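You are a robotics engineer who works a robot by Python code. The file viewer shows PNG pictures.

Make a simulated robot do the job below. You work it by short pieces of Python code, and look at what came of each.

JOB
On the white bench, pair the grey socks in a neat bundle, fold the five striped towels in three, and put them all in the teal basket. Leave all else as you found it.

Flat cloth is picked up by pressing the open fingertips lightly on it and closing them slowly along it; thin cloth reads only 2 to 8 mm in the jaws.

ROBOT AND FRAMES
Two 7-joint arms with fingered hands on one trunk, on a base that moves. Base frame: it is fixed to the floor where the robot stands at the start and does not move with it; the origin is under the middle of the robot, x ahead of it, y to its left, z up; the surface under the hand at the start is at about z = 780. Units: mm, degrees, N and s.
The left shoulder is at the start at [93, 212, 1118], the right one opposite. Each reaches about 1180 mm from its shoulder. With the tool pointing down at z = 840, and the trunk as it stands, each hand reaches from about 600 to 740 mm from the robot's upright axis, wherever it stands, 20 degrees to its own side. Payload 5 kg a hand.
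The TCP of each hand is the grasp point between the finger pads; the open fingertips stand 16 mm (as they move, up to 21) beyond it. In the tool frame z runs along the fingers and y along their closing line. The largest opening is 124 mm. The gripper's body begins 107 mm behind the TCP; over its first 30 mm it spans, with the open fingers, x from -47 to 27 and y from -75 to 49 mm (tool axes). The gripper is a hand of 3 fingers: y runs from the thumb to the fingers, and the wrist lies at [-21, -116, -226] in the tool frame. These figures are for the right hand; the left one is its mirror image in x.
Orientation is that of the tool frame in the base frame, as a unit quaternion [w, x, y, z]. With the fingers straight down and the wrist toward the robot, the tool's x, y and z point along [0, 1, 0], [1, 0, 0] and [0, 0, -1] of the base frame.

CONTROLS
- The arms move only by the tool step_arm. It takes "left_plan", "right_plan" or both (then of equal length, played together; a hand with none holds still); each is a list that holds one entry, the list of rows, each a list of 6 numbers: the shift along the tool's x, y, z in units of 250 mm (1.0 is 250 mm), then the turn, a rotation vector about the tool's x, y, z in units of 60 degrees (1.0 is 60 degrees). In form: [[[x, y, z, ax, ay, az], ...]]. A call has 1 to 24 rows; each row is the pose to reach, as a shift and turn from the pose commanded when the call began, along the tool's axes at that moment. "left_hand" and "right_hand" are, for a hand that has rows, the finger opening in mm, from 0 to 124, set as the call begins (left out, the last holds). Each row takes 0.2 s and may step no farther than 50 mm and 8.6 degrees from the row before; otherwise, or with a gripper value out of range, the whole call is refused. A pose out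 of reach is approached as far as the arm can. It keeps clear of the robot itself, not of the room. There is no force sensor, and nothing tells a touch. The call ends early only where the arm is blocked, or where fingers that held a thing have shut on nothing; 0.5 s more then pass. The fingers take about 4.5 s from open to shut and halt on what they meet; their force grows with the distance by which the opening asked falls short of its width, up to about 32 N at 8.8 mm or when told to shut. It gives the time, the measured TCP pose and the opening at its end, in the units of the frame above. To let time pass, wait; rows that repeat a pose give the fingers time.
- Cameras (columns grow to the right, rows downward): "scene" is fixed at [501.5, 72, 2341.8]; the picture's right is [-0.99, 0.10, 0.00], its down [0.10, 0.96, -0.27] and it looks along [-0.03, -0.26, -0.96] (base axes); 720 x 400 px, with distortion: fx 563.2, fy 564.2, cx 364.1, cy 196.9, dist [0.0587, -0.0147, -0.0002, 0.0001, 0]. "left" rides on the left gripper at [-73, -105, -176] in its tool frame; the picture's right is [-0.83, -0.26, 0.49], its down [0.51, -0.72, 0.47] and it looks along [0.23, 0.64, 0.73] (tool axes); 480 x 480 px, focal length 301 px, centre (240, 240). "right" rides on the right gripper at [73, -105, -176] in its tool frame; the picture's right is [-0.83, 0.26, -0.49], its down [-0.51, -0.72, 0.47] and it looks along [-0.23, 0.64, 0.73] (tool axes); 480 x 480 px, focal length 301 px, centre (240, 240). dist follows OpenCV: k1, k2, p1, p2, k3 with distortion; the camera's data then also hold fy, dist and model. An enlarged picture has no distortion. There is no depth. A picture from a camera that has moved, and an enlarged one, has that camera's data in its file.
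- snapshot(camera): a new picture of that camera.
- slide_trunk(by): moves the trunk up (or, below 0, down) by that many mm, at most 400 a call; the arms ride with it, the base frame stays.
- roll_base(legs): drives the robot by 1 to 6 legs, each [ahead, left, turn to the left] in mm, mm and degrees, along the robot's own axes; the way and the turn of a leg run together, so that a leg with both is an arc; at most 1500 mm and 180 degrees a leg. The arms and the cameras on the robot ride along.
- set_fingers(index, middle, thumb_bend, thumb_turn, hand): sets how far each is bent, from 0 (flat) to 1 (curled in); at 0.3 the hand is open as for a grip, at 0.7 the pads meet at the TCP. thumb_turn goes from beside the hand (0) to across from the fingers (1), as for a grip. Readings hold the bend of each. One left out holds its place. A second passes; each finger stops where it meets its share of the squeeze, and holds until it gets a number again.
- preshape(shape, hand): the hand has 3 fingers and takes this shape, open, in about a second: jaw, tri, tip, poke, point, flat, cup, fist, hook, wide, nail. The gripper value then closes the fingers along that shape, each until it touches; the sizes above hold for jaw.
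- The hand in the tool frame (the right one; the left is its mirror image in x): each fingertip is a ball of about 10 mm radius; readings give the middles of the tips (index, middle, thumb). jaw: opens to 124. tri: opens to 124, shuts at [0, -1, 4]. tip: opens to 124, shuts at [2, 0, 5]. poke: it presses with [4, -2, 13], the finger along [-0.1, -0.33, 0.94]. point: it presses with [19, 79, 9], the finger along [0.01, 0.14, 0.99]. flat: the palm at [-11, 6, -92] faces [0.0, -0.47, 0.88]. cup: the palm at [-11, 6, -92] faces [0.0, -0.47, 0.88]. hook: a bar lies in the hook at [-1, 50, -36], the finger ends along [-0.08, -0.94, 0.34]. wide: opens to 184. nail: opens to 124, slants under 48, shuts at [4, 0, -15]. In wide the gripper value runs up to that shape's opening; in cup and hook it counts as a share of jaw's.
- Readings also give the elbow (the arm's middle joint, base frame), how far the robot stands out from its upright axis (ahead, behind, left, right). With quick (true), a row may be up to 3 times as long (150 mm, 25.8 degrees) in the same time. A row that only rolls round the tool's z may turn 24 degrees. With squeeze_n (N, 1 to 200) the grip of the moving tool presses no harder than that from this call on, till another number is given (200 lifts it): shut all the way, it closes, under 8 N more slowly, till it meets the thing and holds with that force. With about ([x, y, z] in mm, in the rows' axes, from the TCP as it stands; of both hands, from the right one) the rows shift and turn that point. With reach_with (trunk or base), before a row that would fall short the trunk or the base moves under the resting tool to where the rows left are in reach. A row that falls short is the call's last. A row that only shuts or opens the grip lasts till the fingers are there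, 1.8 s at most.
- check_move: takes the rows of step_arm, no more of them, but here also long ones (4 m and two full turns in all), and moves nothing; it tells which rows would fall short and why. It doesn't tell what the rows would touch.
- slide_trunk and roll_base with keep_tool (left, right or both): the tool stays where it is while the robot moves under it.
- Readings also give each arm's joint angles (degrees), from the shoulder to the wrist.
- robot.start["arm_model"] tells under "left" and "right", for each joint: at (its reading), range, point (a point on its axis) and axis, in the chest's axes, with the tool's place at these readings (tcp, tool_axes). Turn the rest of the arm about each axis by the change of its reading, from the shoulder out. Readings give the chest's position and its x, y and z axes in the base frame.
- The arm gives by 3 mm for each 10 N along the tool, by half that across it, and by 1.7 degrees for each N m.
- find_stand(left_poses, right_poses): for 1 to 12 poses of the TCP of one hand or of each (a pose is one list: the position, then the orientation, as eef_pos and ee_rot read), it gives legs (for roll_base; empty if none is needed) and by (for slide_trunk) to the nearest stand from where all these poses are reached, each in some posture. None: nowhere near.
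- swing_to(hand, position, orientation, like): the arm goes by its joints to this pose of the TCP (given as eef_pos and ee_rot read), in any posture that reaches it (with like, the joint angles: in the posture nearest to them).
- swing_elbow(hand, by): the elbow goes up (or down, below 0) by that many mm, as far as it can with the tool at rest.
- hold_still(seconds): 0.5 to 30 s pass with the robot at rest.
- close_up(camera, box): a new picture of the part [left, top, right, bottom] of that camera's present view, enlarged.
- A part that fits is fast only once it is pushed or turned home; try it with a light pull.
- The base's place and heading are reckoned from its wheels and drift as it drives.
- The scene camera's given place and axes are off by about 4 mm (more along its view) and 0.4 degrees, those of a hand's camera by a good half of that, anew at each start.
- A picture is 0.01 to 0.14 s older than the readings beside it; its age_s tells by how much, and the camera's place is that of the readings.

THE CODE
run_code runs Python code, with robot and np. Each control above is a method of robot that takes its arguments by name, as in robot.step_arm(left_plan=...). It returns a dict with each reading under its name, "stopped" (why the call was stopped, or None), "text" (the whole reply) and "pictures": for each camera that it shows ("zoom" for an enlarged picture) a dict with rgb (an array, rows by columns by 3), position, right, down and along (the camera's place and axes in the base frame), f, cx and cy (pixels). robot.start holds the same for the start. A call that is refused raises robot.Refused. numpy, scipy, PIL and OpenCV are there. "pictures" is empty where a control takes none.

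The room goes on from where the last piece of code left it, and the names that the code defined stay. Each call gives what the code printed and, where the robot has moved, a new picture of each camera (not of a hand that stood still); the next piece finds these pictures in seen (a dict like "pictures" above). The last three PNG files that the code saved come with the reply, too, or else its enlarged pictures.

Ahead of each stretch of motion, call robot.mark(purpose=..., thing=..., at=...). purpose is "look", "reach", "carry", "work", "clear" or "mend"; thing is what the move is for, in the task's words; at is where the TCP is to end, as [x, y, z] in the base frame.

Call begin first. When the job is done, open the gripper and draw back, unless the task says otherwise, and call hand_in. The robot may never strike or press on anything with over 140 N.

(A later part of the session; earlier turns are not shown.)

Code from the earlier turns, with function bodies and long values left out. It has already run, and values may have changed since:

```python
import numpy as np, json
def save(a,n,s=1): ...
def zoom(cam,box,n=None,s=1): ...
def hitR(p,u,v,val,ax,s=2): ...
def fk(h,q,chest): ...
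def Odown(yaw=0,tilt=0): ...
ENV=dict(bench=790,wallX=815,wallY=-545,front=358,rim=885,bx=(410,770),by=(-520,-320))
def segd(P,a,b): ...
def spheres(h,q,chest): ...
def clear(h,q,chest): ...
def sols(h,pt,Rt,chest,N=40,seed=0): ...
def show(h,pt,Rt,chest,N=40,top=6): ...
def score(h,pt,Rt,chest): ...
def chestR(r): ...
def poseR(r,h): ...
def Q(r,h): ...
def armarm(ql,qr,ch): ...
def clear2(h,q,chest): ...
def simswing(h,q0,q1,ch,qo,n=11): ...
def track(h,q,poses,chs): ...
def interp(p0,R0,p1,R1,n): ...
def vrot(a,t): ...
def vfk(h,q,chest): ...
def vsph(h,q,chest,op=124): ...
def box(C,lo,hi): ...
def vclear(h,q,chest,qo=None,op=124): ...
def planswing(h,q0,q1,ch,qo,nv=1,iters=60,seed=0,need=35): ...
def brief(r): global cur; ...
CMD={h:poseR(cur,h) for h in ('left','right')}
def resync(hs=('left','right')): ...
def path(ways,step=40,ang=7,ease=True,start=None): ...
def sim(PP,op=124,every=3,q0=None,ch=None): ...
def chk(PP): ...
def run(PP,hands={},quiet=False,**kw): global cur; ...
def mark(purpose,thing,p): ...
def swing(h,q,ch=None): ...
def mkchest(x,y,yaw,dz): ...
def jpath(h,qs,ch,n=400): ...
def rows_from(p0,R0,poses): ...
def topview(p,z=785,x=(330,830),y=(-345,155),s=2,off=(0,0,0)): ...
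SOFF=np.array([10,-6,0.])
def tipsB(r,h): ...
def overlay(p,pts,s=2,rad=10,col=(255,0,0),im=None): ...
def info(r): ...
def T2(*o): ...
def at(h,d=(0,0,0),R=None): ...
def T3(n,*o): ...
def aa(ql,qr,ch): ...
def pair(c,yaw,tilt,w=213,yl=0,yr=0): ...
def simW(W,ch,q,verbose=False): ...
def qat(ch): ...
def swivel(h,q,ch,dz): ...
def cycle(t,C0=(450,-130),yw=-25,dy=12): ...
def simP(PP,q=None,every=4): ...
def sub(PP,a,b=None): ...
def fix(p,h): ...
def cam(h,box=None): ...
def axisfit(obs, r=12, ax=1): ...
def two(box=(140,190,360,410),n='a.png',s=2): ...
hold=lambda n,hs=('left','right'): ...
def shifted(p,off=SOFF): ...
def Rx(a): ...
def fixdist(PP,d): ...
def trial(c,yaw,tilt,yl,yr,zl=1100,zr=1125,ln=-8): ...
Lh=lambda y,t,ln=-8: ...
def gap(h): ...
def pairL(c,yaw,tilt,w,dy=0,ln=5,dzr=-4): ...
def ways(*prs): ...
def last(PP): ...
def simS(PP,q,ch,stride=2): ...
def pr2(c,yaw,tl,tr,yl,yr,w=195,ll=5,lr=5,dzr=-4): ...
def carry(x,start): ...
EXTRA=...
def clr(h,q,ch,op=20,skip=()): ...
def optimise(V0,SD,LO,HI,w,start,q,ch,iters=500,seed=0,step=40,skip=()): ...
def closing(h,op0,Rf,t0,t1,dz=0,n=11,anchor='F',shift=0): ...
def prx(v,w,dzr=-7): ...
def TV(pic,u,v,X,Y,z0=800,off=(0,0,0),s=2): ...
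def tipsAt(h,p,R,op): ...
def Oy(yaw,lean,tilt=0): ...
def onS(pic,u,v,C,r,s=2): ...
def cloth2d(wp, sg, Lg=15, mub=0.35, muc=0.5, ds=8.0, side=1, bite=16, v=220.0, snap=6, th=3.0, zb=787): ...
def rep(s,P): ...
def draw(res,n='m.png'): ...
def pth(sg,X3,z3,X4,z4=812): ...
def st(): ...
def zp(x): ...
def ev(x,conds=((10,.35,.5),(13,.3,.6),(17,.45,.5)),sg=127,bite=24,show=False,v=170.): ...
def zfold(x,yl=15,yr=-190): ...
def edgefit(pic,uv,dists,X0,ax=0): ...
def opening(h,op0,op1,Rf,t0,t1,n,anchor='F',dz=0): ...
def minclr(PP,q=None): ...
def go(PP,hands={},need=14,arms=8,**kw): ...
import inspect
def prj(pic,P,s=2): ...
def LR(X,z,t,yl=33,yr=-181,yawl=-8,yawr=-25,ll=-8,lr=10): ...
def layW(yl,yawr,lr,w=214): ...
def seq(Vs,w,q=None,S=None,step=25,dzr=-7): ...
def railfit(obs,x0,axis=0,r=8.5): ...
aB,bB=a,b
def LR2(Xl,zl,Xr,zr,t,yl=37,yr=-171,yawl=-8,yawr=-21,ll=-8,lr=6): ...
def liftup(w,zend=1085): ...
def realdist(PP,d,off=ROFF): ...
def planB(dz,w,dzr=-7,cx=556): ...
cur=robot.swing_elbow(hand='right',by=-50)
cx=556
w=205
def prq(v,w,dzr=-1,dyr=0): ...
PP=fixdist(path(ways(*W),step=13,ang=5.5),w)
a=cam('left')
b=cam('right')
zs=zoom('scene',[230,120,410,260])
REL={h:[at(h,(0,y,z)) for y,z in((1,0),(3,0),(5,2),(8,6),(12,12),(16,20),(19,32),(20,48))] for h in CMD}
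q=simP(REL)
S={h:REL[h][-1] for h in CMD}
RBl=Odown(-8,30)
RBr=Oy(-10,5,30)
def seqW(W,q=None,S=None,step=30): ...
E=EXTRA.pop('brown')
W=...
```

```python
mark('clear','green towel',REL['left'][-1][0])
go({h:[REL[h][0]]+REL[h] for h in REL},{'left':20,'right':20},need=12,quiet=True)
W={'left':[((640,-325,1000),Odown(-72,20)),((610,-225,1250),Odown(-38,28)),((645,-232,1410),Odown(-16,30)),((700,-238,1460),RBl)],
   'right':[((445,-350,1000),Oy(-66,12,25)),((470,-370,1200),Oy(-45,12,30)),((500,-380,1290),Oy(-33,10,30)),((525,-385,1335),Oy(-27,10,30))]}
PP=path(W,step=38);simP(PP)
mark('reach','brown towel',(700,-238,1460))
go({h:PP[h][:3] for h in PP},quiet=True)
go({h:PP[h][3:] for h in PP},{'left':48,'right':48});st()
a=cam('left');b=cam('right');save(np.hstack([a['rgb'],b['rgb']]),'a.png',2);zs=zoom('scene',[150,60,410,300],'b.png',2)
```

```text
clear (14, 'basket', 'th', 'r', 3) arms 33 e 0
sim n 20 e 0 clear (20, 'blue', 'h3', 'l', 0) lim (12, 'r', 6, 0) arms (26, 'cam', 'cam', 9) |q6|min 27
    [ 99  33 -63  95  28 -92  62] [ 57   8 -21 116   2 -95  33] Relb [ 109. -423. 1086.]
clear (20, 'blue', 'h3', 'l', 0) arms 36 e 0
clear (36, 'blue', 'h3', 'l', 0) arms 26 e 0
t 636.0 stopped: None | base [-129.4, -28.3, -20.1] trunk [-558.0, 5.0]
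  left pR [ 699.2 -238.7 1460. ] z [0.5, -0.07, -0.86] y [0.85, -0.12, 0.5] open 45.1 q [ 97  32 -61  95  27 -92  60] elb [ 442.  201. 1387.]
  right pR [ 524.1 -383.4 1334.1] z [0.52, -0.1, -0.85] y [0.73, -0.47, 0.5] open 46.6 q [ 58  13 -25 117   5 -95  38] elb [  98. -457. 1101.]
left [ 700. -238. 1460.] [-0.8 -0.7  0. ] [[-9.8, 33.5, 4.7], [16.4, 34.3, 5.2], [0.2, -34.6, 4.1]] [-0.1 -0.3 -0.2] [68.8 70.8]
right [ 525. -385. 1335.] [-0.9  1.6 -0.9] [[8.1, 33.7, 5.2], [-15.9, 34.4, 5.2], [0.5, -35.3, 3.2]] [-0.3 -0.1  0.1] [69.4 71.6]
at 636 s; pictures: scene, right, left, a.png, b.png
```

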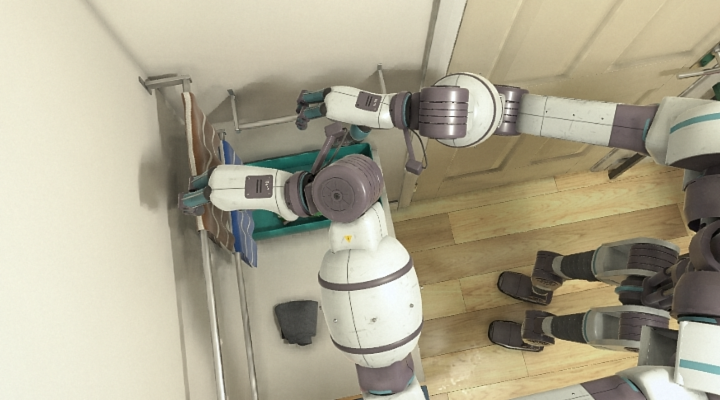

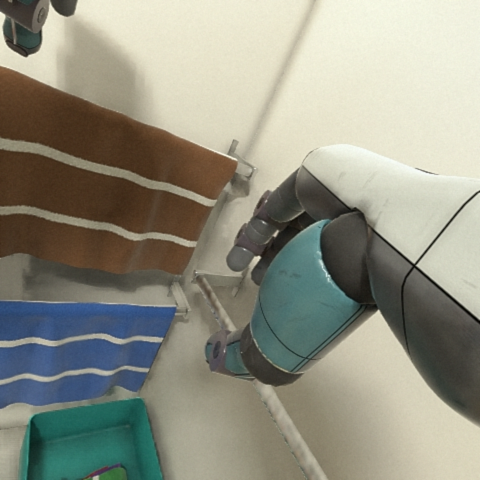

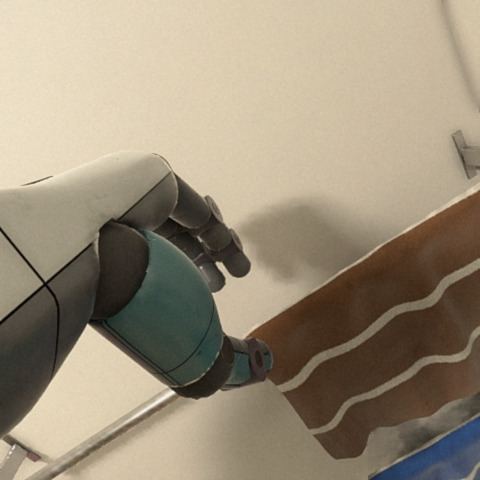

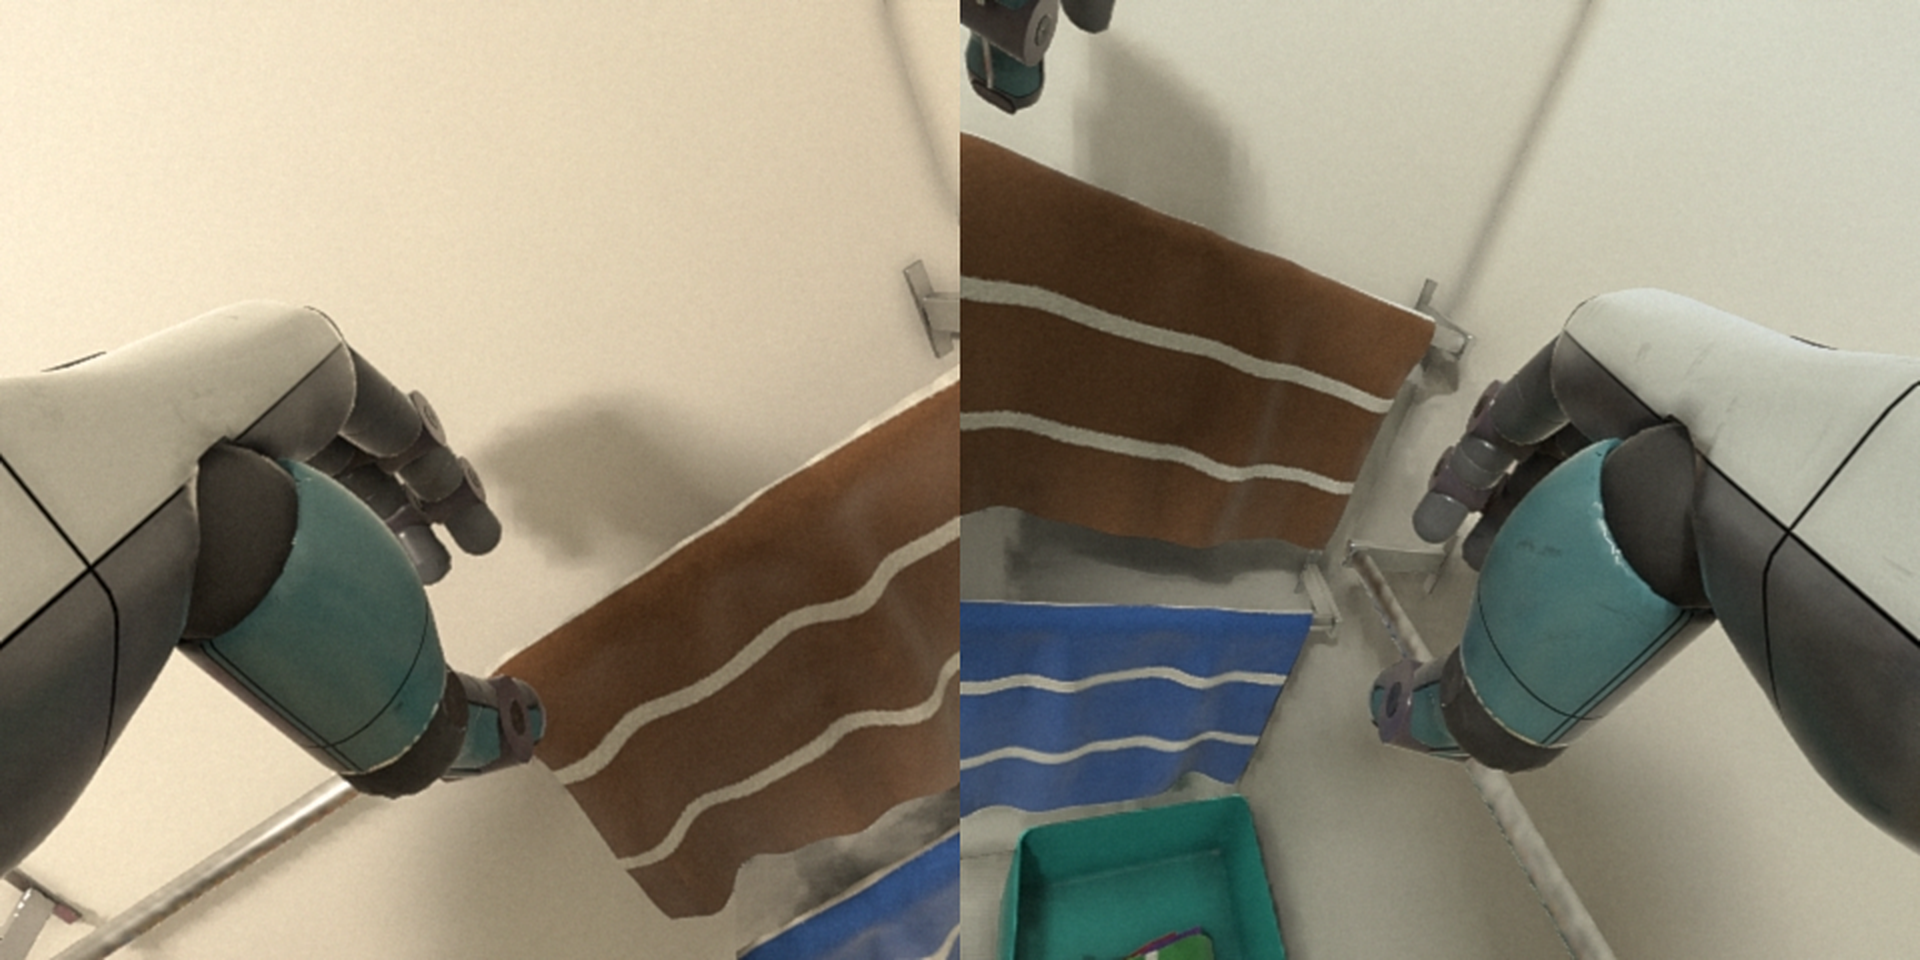

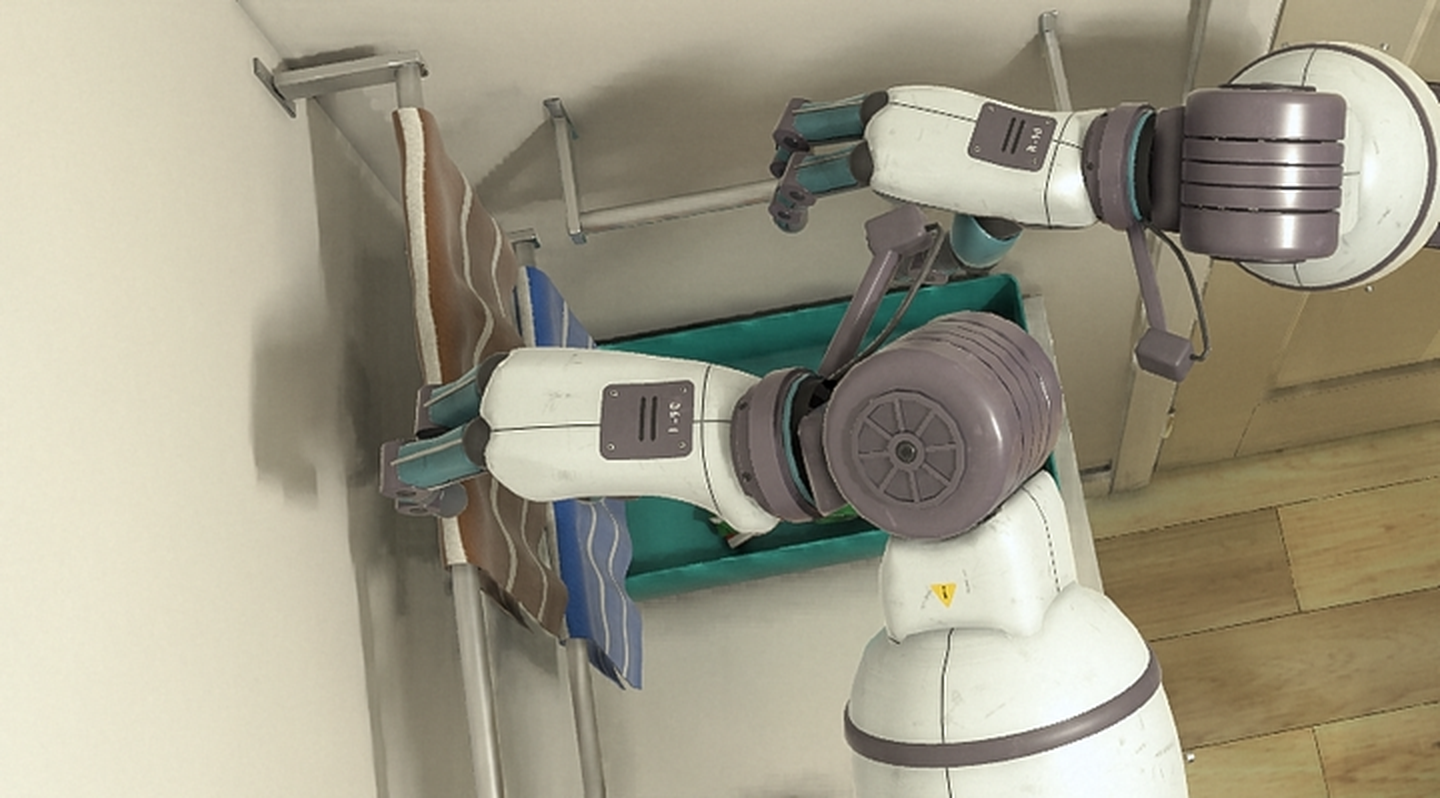

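```python
ul=railfit([(a,300,816,0),(a,110,927,0),(a,505,660),(a,600,602),(aB,20,97,0),(aB,180,12,0)],[740,1399],axis=1)
print(np.round(hitR(a,497,668,ul[1]+7,2)),np.round(hitR(a,562,778,ul[0]-8,0)),np.round(hitR(a,533,752,ul[0]-8,0)))
for uv in [(10,136),(200,210),(470,316)]: print(np.round(hitR(b,*uv,746,0)))
ch=chestR(cur);print(clr('right',Q(cur,'right'),ch))
```

```text
[ 741.2 1397.6] [-1.4  2.1  0.1 -0.8  1.  -1. ]
[ 744. -218. 1405.] [ 733. -212. 1342.] [ 733. -209. 1364.]
[ 746. -219. 1395.]
[ 746. -296. 1395.]
[ 746. -465. 1394.]
(20, 'frame', 'elbow')
at 636 s; pictures: none, as the robot has not moved
```

```python
EXTRA.pop('brown',None)
UL=np.array([741,-240,1398.]);pl=UL-3*RBl[:,2]
mark('reach','brown towel',pl)
PP=path({'left':[(pl-28*RBl[:,2],RBl),(pl,RBl)]},step=18);go(PP,quiet=True)
run(hold(8,['left']),{'left':0},squeeze_n=8,quiet=True);st()
ch=chestR(cur)
for dz in (0,-25,-45):
    q={'left':Q(cur,'left'),'right':swivel('right',Q(cur,'right'),ch,dz)}
    W={'left':[((730,-110,1422),RBl),((730,-110,1422),RBl)],'right':[((680,-317,1430),RBr),((744,-317,1386),RBr)]};print(dz);seqW(W,q)
a,b=two()
```

```text
clear (42, 'wallX', 'kn', 'l', 5) arms 82 e 0
left [ 739.5 -239.8 1400.6] [-0.5  0.1  3.5] [[-8.7, 19.1, 6.0], [16.1, 17.8, 5.4], [-0.7, -9.7, 2.9]] [-0.2 -0.5 -0.2] [30.1 32.3]
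right [ 525. -385. 1335.] [-1.4  1.6 -0. ] [[8.1, 33.7, 5.2], [-15.9, 34.4, 5.2], [0.5, -35.3, 3.2]] [-0.3 -0.1  0.1] [69.4 71.6]
0
sim n 9 e 0 clear (14, 'frame', 'elbow', 'r', 1) lim (21, 'r', 6, 0) arms (26, 'cam', 'cam', 6) |q6|min 81
    [ 92  47 -59 103  30 -86  58] [ 76   3 -28  88  17 -81  25] Relb [ 197. -414. 1227.]
sim n 5 e 0 clear (40, 'wallX', 'kn', 'r', 4) lim (24, 'r', 2, 3) arms (22, 'cam', 'cam', 1) |q6|min 72
    [ 92  47 -59 103  30 -86  58] [ 76   1 -29  78  16 -72  24] Relb [ 207. -393. 1227.]
-25
sim n 9 e 0 clear (42, 'wallX', 'kn', 'l', 0) lim (19, 'r', 2, 8) arms (26, 'cam', 'cam', 6) |q6|min 83
    [ 92  47 -59 103  30 -86  58] [ 73  -4 -19  88  11 -83  17] Relb [ 210. -361. 1205.]
sim n 5 e 0 clear (40, 'wallX', 'kn', 'r', 4) lim (18, 'r', 2, 2) arms (22, 'cam', 'cam', 1) |q6|min 74
    [ 92  47 -59 103  30 -86  58] [ 73  -5 -21  78   9 -74  17] Relb [ 216. -347. 1208.]
-45
sim n 9 e 0 clear (42, 'wallX', 'kn', 'l', 0) lim (9, 'r', 2, 7) arms (26, 'cam', 'cam', 6) |q6|min 85
    [ 92  47 -59 103  30 -86  58] [ 70 -14  -8  88   1 -85   6] Relb [ 225. -284. 1193.]
sim n 5 e 0 clear (40, 'wallX', 'kn', 'r', 4) lim (9, 'r', 2, 0) arms (22, 'cam', 'cam', 1) |q6|min 74
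    [ 92  47 -59 103  30 -86  58] [ 71 -14  -9  78   1 -74   7] Relb [ 227. -279. 1198.]
at 642 s; pictures: scene, left, a.png
```

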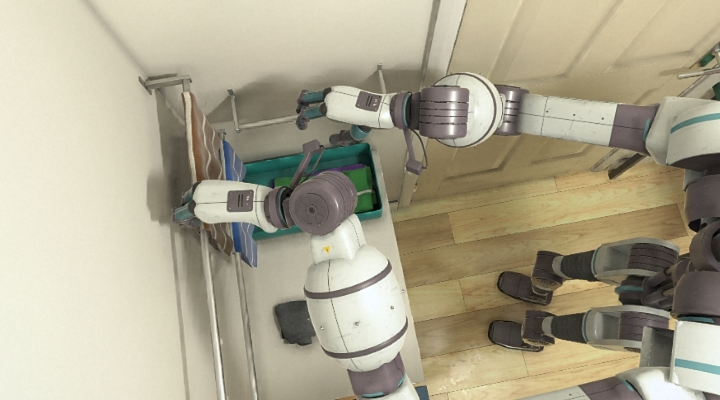

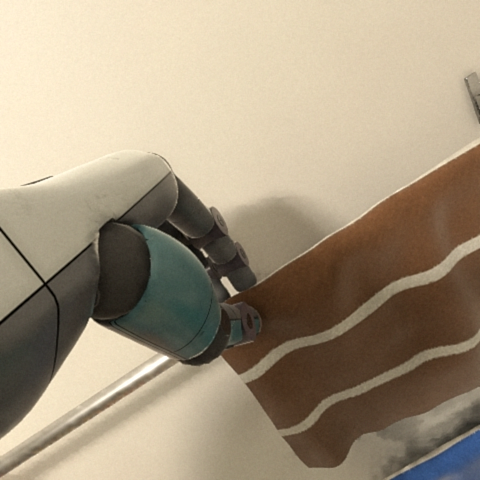

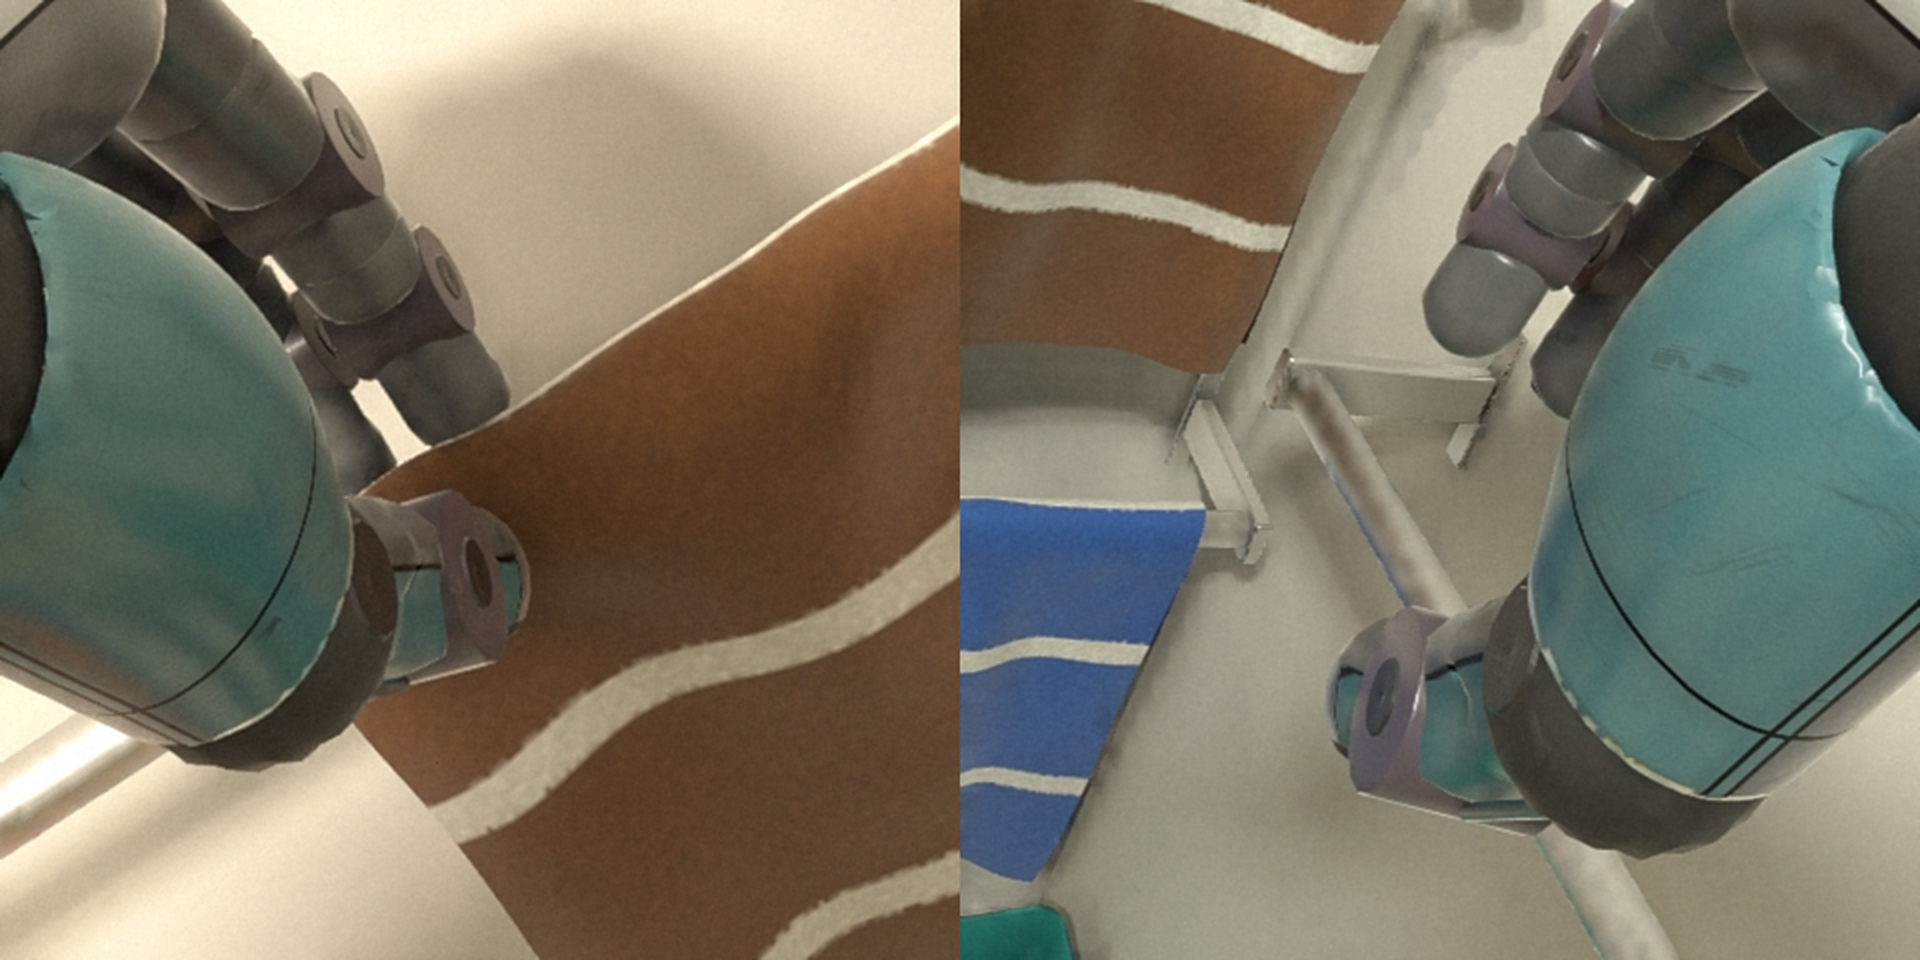

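```python
UL=UL+4*RBl[:,2]+2.5*RBl[:,1];pl=UL-3*RBl[:,2];print(UL)
mark('reach','brown towel',pl)
c=CMD['left'][0];run({'left':[(c,RBl),(c,RBl),((c+pl)/2,RBl),(pl,RBl)]},{'left':28},quiet=True)
run(hold(6,['left']),{'left':0},squeeze_n=8,quiet=True);st()
cur=robot.swing_elbow(hand='right',by=-22)
mark('carry','brown towel',UL+[-6,130,26])
u=RBl[:,2]*[1,0,1]
go({'left':[(pl-d*u,RBl) for d in (4,9,14,19,25)]},quiet=True);print(gap('left'))
assert gap('left')[0]>18.3
W={'left':[(UL+[-8,60,26],RBl),(UL+[-6,130,26],RBl)],'right':[((590,-355,1385),Oy(-18,8,30)),((690,-318,1440),RBr)]}
go(path(W,step=16),squeeze_n=12);st()
a=cam('left');b=cam('right');save(np.hstack([a['rgb'],b['rgb']]),'a.png',2);zs=zoom('scene',[150,110,330,340],'b.png',2)
```

```text
[ 745.1 -240.6 1395.8]
left [ 743.6 -240.4 1398.4] [ 0.2 -0.3  1.3] [[-8.1, 20.3, 5.8], [16.0, 16.6, 5.6], [0.4, -13.9, 3.2]] [-0.1 -0.2 -0.1] [35.3 34.3]
right [ 525. -385. 1335.] [-0.8  1.5 -0.2] [[8.1, 33.7, 5.2], [-15.9, 34.4, 5.2], [0.5, -35.3, 3.2]] [-0.2  0.1  0.1] [69.4 71.6]
clear (40, 'wallX', 'kn', 'l', 0) arms 83 e 0
[22.  22.4]
clear (42, 'wallX', 'kn', 'l', 12) arms 30 e 0
!! time_s: 650.4
left_eef_pos: [746.6, -139.6, 1422.9]
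left_ee_rot: [0.192, 0.704, 0.66, 0.177]
left_opening: 2.0
left_shape: jaw
left_bend: [0.68, 0.7, 0.71, 1.0]
left_fingertips: [[-8.1, 13.2, 5.7], [15.4, 8.9, 4.8], [0.2, -5.4, 1.7]]
left_joint angles: [94.0, 36.6, -61.6, 95.5, 26.5, -86.9, 60.0]
left_elbow: [418.0, 272.9, 1364.0]
right_eef_pos: [598.0, -310.5, 1373.4]
right_ee_rot: [0.165, 0.78, 0.566, 0.212]
right_opening: 46.9
right_shape: jaw
right_bend: [0.54, 0.54, 0.56, 1.0]
right_fingertips: [[8.1, 33.7, 5.2], [-15.9, 34.4, 5.2], [0.5, -35.3, 3.2]]
right_joint angles: [66.5, 13.0, -29.3, 108.6, 13.0, -90.9, 38.0]
right_elbow: [165.9, -458.9, 1156.0]
left joints allow a turn about the tool's z of: [210.0, -120.0]
right joints allow a turn about the tool's z of: [70.0, -230.0]
trunk travel left (down, up): [-558.0, 6.0]
robot x, y, heading: [-129.4, -28.2, -20.1]
stands out: [900.0, 260.0, 570.0, 380.0]
chest position: [-142.0, -22.3, 1377.7]
chest axes: [[0.9303, -0.3399, -0.138], [0.343, 0.9393, -0.0018], [0.1302, -0.0457, 0.9904]]
stopped in row 6 (right hand): the arm was blocked; the commanded pose is now the measured one
t 650.4 stopped: stopped in row 6 (right hand): the arm was blocked; the commanded pose is now the measured one | base [-129.4, -28.2, -20.1] trunk [-558.0, 6.0]
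  left pR [ 733.3 -197.7 1422.9] z [0.5, -0.08, -0.86] y [0.85, -0.12, 0.5] open 2.0 q [ 94  37 -62  96  26 -87  60] elb [ 438.  239. 1364.]
  right pR [ 571.8 -356.5 1373.4] z [0.51, -0.06, -0.86] y [0.79, -0.37, 0.5] open 46.9 q [ 66  13 -29 109  13 -91  38] elb [ 129. -471. 1156.]
Traceback (most recent call last):
  File "code287", line 11, in <module>
    go(path(W,step=16),squeeze_n=12);st()
    ~~^^^^^^^^^^^^^^^^^^^^^^^^^^^^^^
  File "code214", line 14, in go
    return run(PP,hands,**kw)
  File "code20", line 46, in run
    print('!!',r['text']);resync(list(PP));brief(r);raise RuntimeError('stopped')
                                                    ^^^^^^^^^^^^^^^^^^^^^^^^^^^^^
RuntimeError: stopped
at 650 s; pictures: scene, right, left
```

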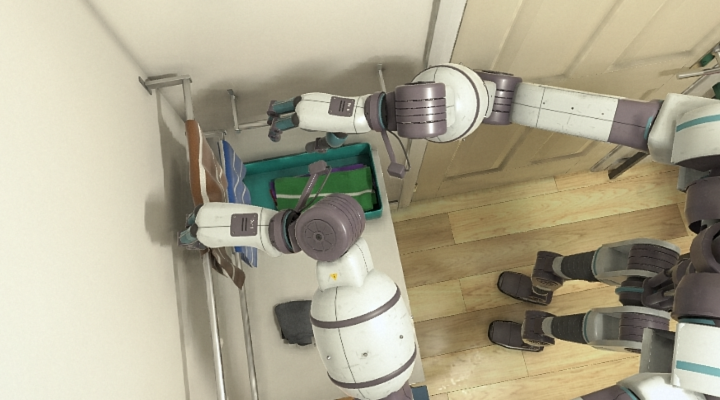

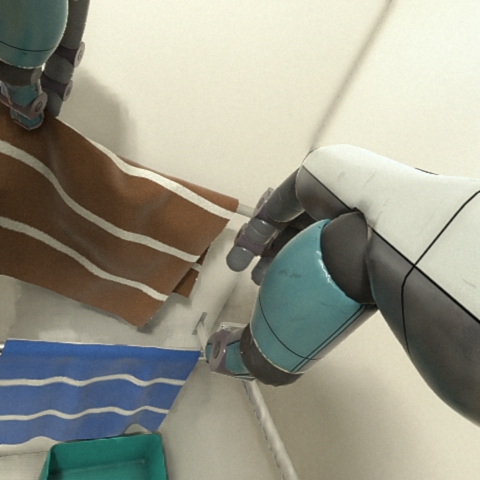

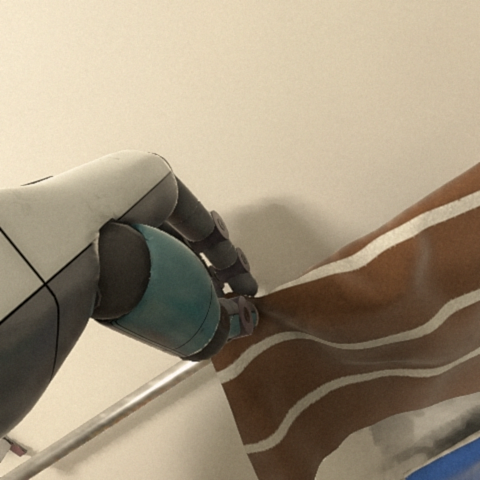

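```python
ch=chestR(cur)
D={'A chosen':[58,13,-25,117,5,-95,38],'A sim':[57,8,-21,116,2,-95,33],'B chosen':[66.5,13,-29.3,108.6,13,-90.9,38],'C chosen':[61,2,-48,93,6,-86,54],'C sim':[53,-8,-35,92,-6,-86,40],'D':[39,-2,-42,101,-61,-115,64],'E':[50,2,-35,116,-60,-112,46],'F':[28,1,-24,93,-24,-97,66],'G':[45,7,-33,115,-56,-107,53],'H':[47,7,-31,115,-54,-106,51],'I':[43,12,-51,83,86,-42,19],'J':[31,7,-29,92,-14,-96,69],'K':[62,4,-50,100,7,-93,59]}
for k,q in D.items():
    p,R,P,A=fk('right',np.array(q,float),ch);s,e,w_=P[1],P[3],P[5];n=(w_-s)/np.linalg.norm(w_-s);v=e-s-n*((e-s)@n);d=np.array([0,0,-1.])+n*n[2];
    psi=np.degrees(np.arctan2(np.cross(d,v)@n,d@v));f=R.T@(e-w_);f/=np.linalg.norm(f)
    print('%-9s'%k,q,'psi',round(psi),'fore in tool',np.round(f,2),'elb',np.round(e),'wr',np.round(w_))
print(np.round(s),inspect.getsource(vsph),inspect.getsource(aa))
za=zoom('scene',[400,30,620,170],'a.png',2)
```

```text
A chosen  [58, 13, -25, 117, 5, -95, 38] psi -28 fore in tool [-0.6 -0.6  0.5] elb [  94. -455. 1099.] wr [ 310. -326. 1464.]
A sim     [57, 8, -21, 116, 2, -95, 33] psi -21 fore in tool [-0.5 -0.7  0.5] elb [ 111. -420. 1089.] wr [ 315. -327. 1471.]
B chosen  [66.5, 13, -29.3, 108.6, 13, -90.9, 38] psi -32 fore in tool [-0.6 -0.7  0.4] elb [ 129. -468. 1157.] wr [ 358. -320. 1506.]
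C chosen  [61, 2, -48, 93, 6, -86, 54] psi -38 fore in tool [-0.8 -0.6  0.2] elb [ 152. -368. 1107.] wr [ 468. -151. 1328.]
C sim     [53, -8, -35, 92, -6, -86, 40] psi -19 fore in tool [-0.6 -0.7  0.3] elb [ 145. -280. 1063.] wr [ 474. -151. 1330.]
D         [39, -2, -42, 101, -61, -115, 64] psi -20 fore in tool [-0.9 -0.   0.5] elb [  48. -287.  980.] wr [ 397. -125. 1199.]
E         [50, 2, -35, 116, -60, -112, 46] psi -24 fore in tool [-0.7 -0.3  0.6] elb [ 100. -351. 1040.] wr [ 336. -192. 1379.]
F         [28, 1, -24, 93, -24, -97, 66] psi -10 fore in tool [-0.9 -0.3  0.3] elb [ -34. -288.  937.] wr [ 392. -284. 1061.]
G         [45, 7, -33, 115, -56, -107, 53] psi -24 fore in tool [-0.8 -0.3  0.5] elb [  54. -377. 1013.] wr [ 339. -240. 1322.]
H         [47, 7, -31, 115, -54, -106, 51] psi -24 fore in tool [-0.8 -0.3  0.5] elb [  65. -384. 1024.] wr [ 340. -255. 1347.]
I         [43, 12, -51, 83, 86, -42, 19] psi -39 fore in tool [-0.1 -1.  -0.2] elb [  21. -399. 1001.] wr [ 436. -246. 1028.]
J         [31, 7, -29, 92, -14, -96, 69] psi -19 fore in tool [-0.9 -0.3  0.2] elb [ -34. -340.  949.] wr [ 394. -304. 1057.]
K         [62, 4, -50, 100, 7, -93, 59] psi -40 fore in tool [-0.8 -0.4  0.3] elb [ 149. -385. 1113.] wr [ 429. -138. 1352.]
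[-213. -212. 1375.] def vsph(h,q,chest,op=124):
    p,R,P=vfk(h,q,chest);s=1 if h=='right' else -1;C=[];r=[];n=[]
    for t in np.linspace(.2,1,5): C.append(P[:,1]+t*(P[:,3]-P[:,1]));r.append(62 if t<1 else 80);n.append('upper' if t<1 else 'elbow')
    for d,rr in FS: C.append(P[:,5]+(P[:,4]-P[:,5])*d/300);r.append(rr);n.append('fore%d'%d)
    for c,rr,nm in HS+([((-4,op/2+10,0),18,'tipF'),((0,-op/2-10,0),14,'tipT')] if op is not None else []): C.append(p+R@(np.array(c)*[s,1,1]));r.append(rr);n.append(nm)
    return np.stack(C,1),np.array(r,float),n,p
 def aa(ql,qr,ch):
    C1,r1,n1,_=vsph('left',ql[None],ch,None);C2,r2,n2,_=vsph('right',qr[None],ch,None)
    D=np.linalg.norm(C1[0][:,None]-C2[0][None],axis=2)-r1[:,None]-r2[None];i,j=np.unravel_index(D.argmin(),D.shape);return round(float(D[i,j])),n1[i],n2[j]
at 653 s; pictures: a.png
```

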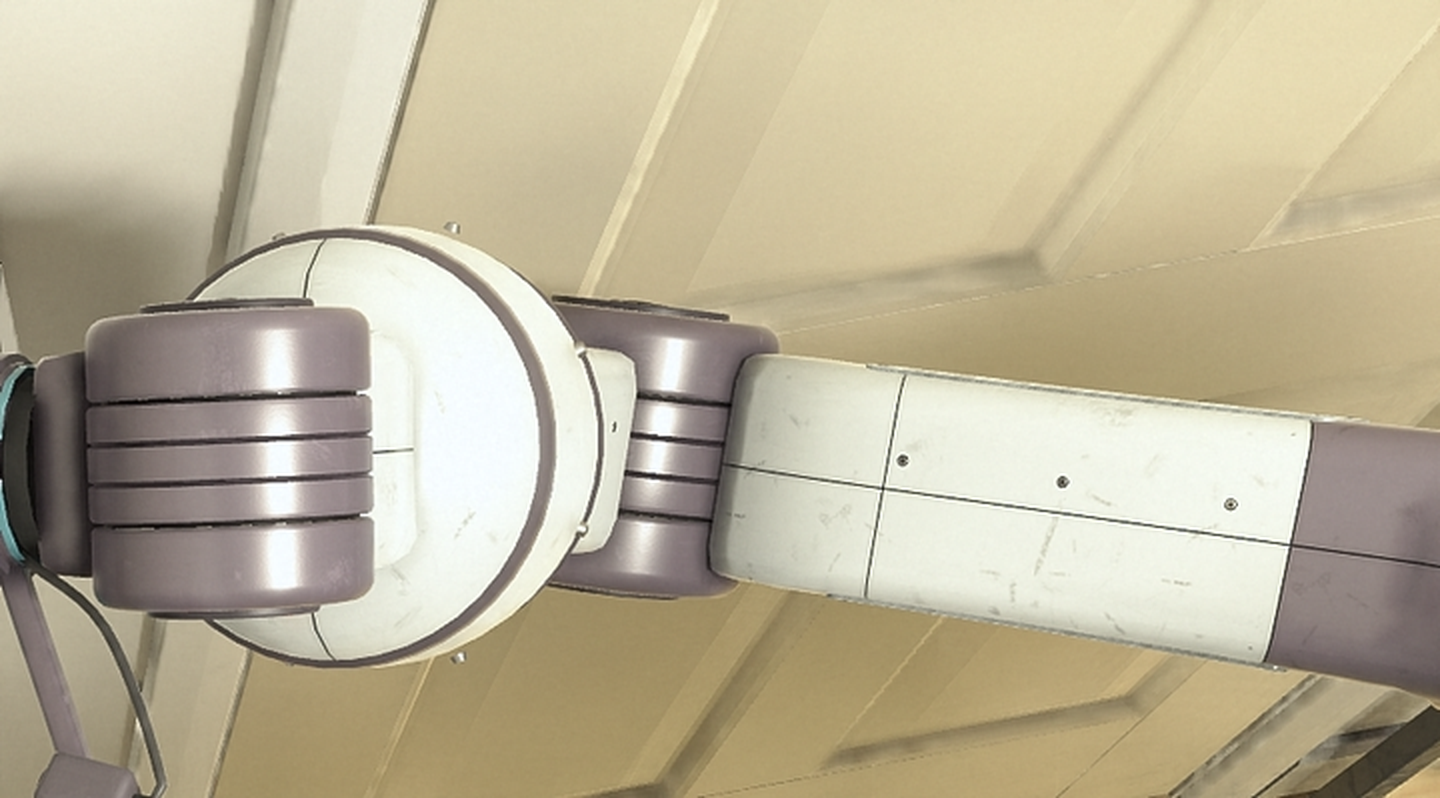

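```python
st()
a=cam('left');b=cam('right');save(np.hstack([a['rgb'],b['rgb']]),'a.png',2);zs=zoom('scene',[150,100,290,300],'b.png',2)
```

```text
left [ 733.3 -197.7 1422.9] [0. 0. 0.] [[-8.1, 13.2, 5.7], [15.4, 8.9, 4.8], [0.2, -5.4, 1.7]] [0. 0. 0.] [20.8 21.1]
right [ 571.8 -356.5 1373.4] [0. 0. 0.] [[8.1, 33.7, 5.2], [-15.9, 34.4, 5.2], [0.5, -35.3, 3.2]] [0. 0. 0.] [69.4 71.6]
at 653 s; pictures: a.png, b.png
```

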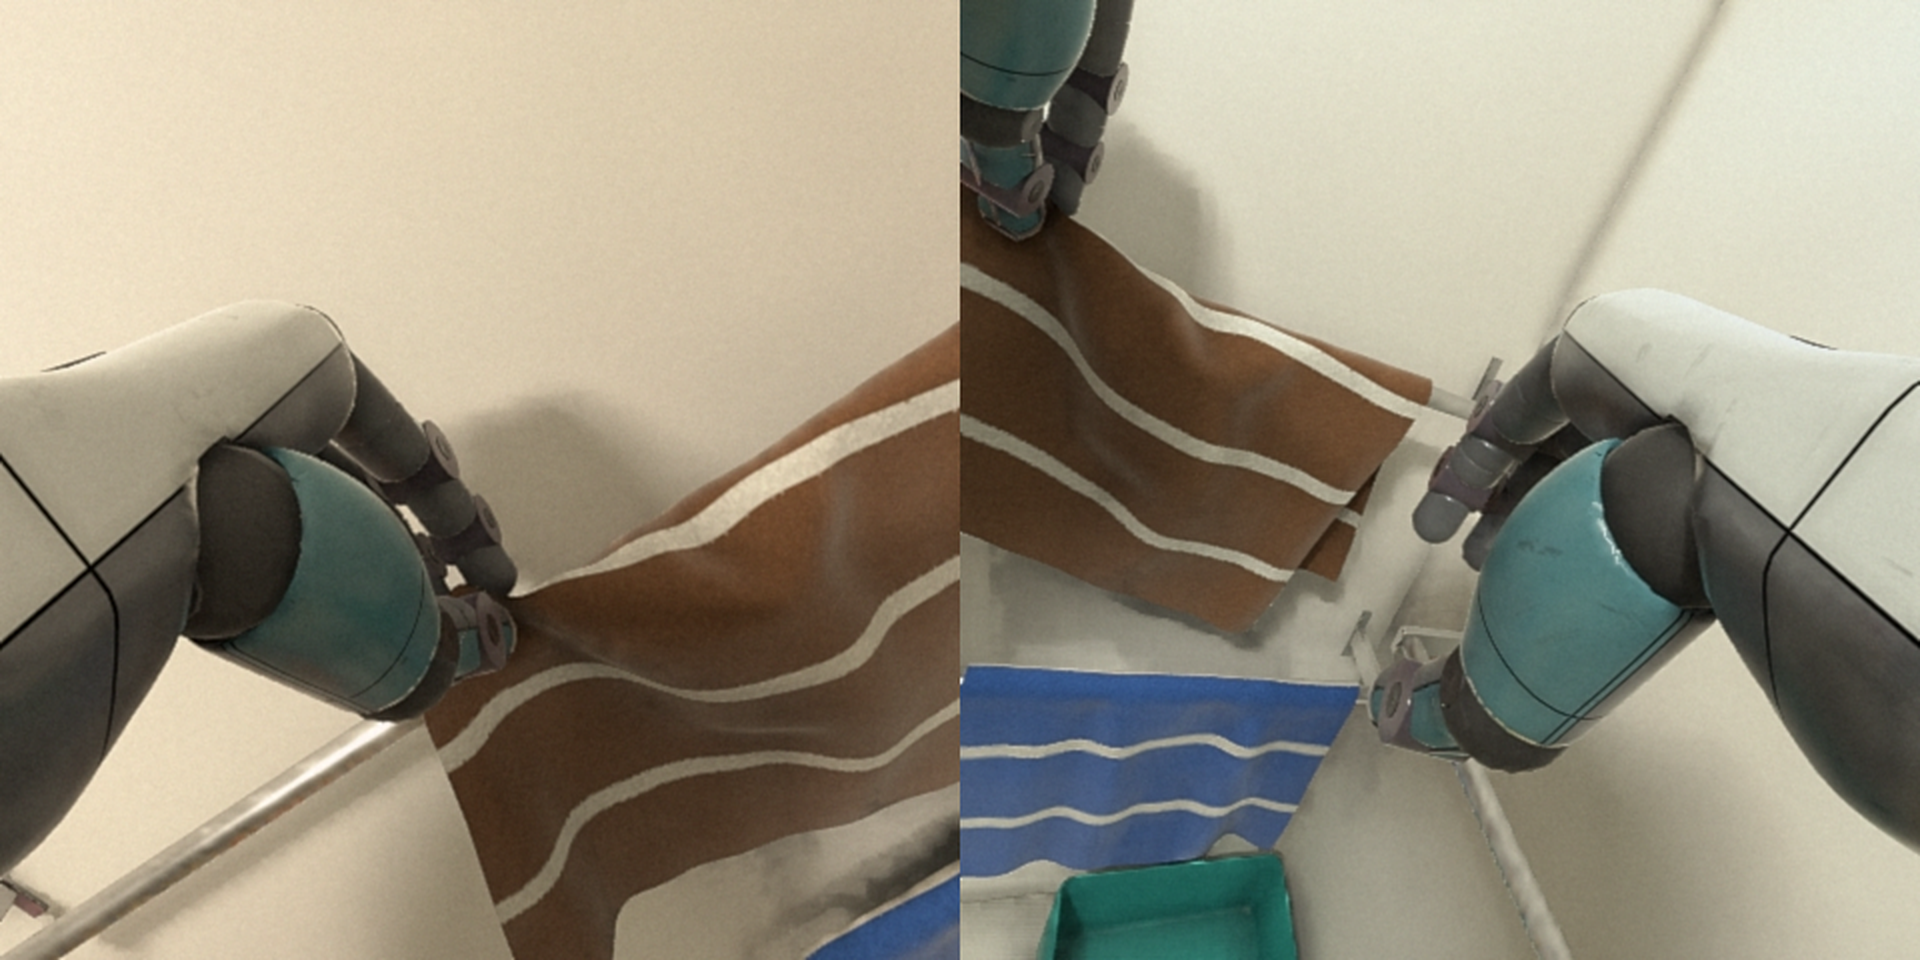

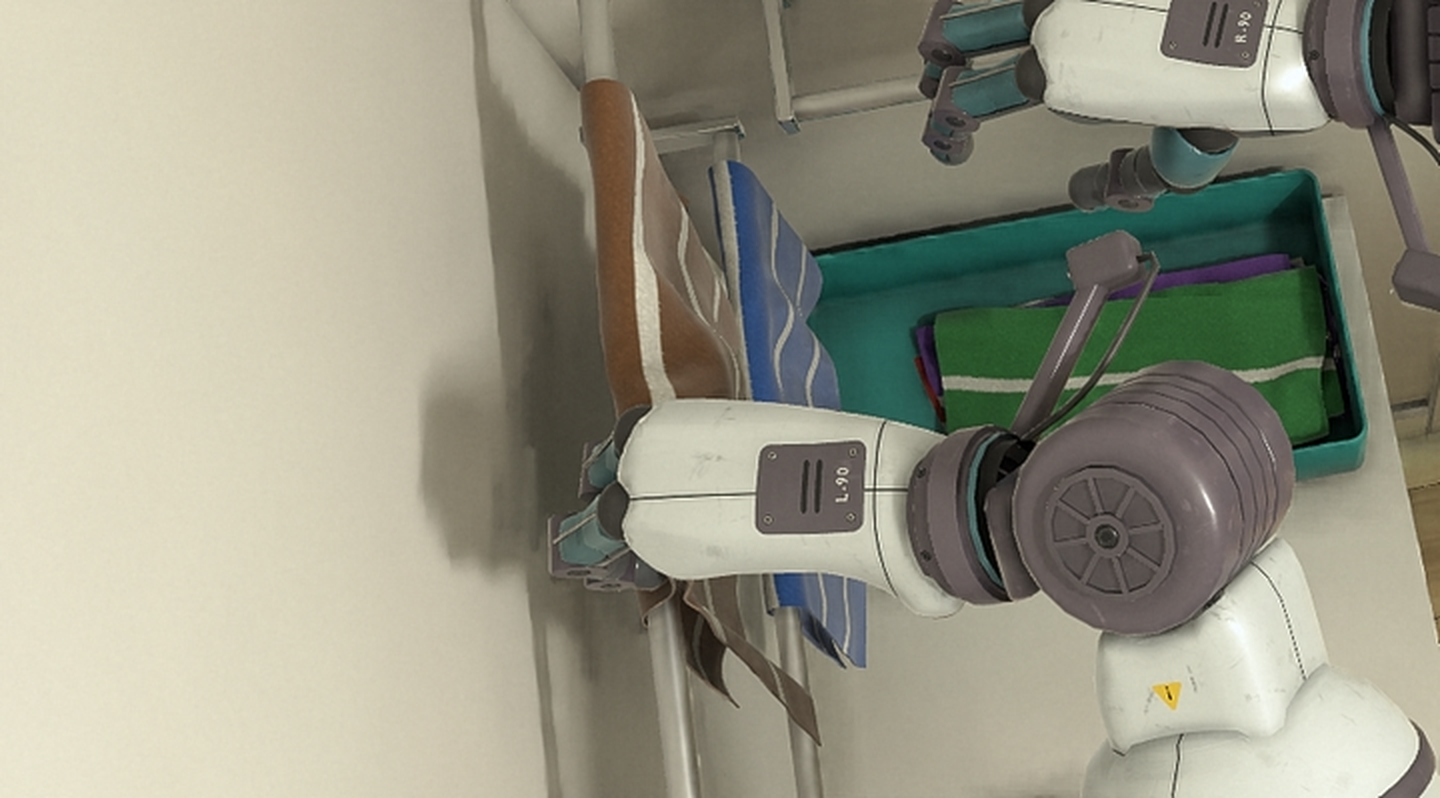

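```python
mark('mend','brown towel',(752,-120,1424))
W={'left':[((750,-175,1424),RBl),((752,-120,1424),RBl)],'right':[((570,-338,1372),Oy(-23,7,30)),((570,-290,1370),Oy(-27,6,30))]}
PP=path(W,step=14);simP(PP);go(PP,need=-5);st()
a=cam('left');b=cam('right');save(np.hstack([a['rgb'],b['rgb']]),'a.png',2)
```

```text
sim n 8 e 0 clear (-5, 'frame', 'elbow', 'r', 0) lim (15, 'r', 6, 7) arms (67, 'cam', 'h3', 0) |q6|min 84
    [ 93  44 -59  98  30 -84  57] [  69    7  -37  109    2 -100   44] Relb [ 161. -428. 1167.]
clear (-5, 'frame', 'elbow', 'r', 0) arms 67 e 0
t 655.2 stopped: None | base [-129.3, -28.5, -20.1] trunk [-558.0, 5.0]
  left pR [ 752.8 -123.6 1423.1] z [0.49, -0.07, -0.87] y [0.86, -0.12, 0.5] open 2.0 q [ 93  44 -59  98  30 -84  57] elb [ 425.  303. 1359.]
  right pR [ 565.6 -293.2 1362.6] z [0.49, -0.15, -0.86] y [0.74, -0.45, 0.5] open 46.9 q [  72   12  -42  110    6 -100   51] elb [ 152. -465. 1188.]
left [ 752. -120. 1424.] [ 0.8 -3.6 -0.9] [[-8.7, 12.9, 4.5], [15.9, 8.1, 3.7], [0.2, -5.4, 1.7]] [-0.1  0.2  0.1] [20.5 20.8]
right [ 570. -290. 1370.] [-4.4 -3.2 -7.4] [[8.1, 33.7, 5.2], [-15.9, 34.4, 5.2], [0.5, -35.3, 3.2]] [ 0.3 -0.1 -0.7] [69.4 71.6]
at 655 s; pictures: scene, right, left, a.png
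```

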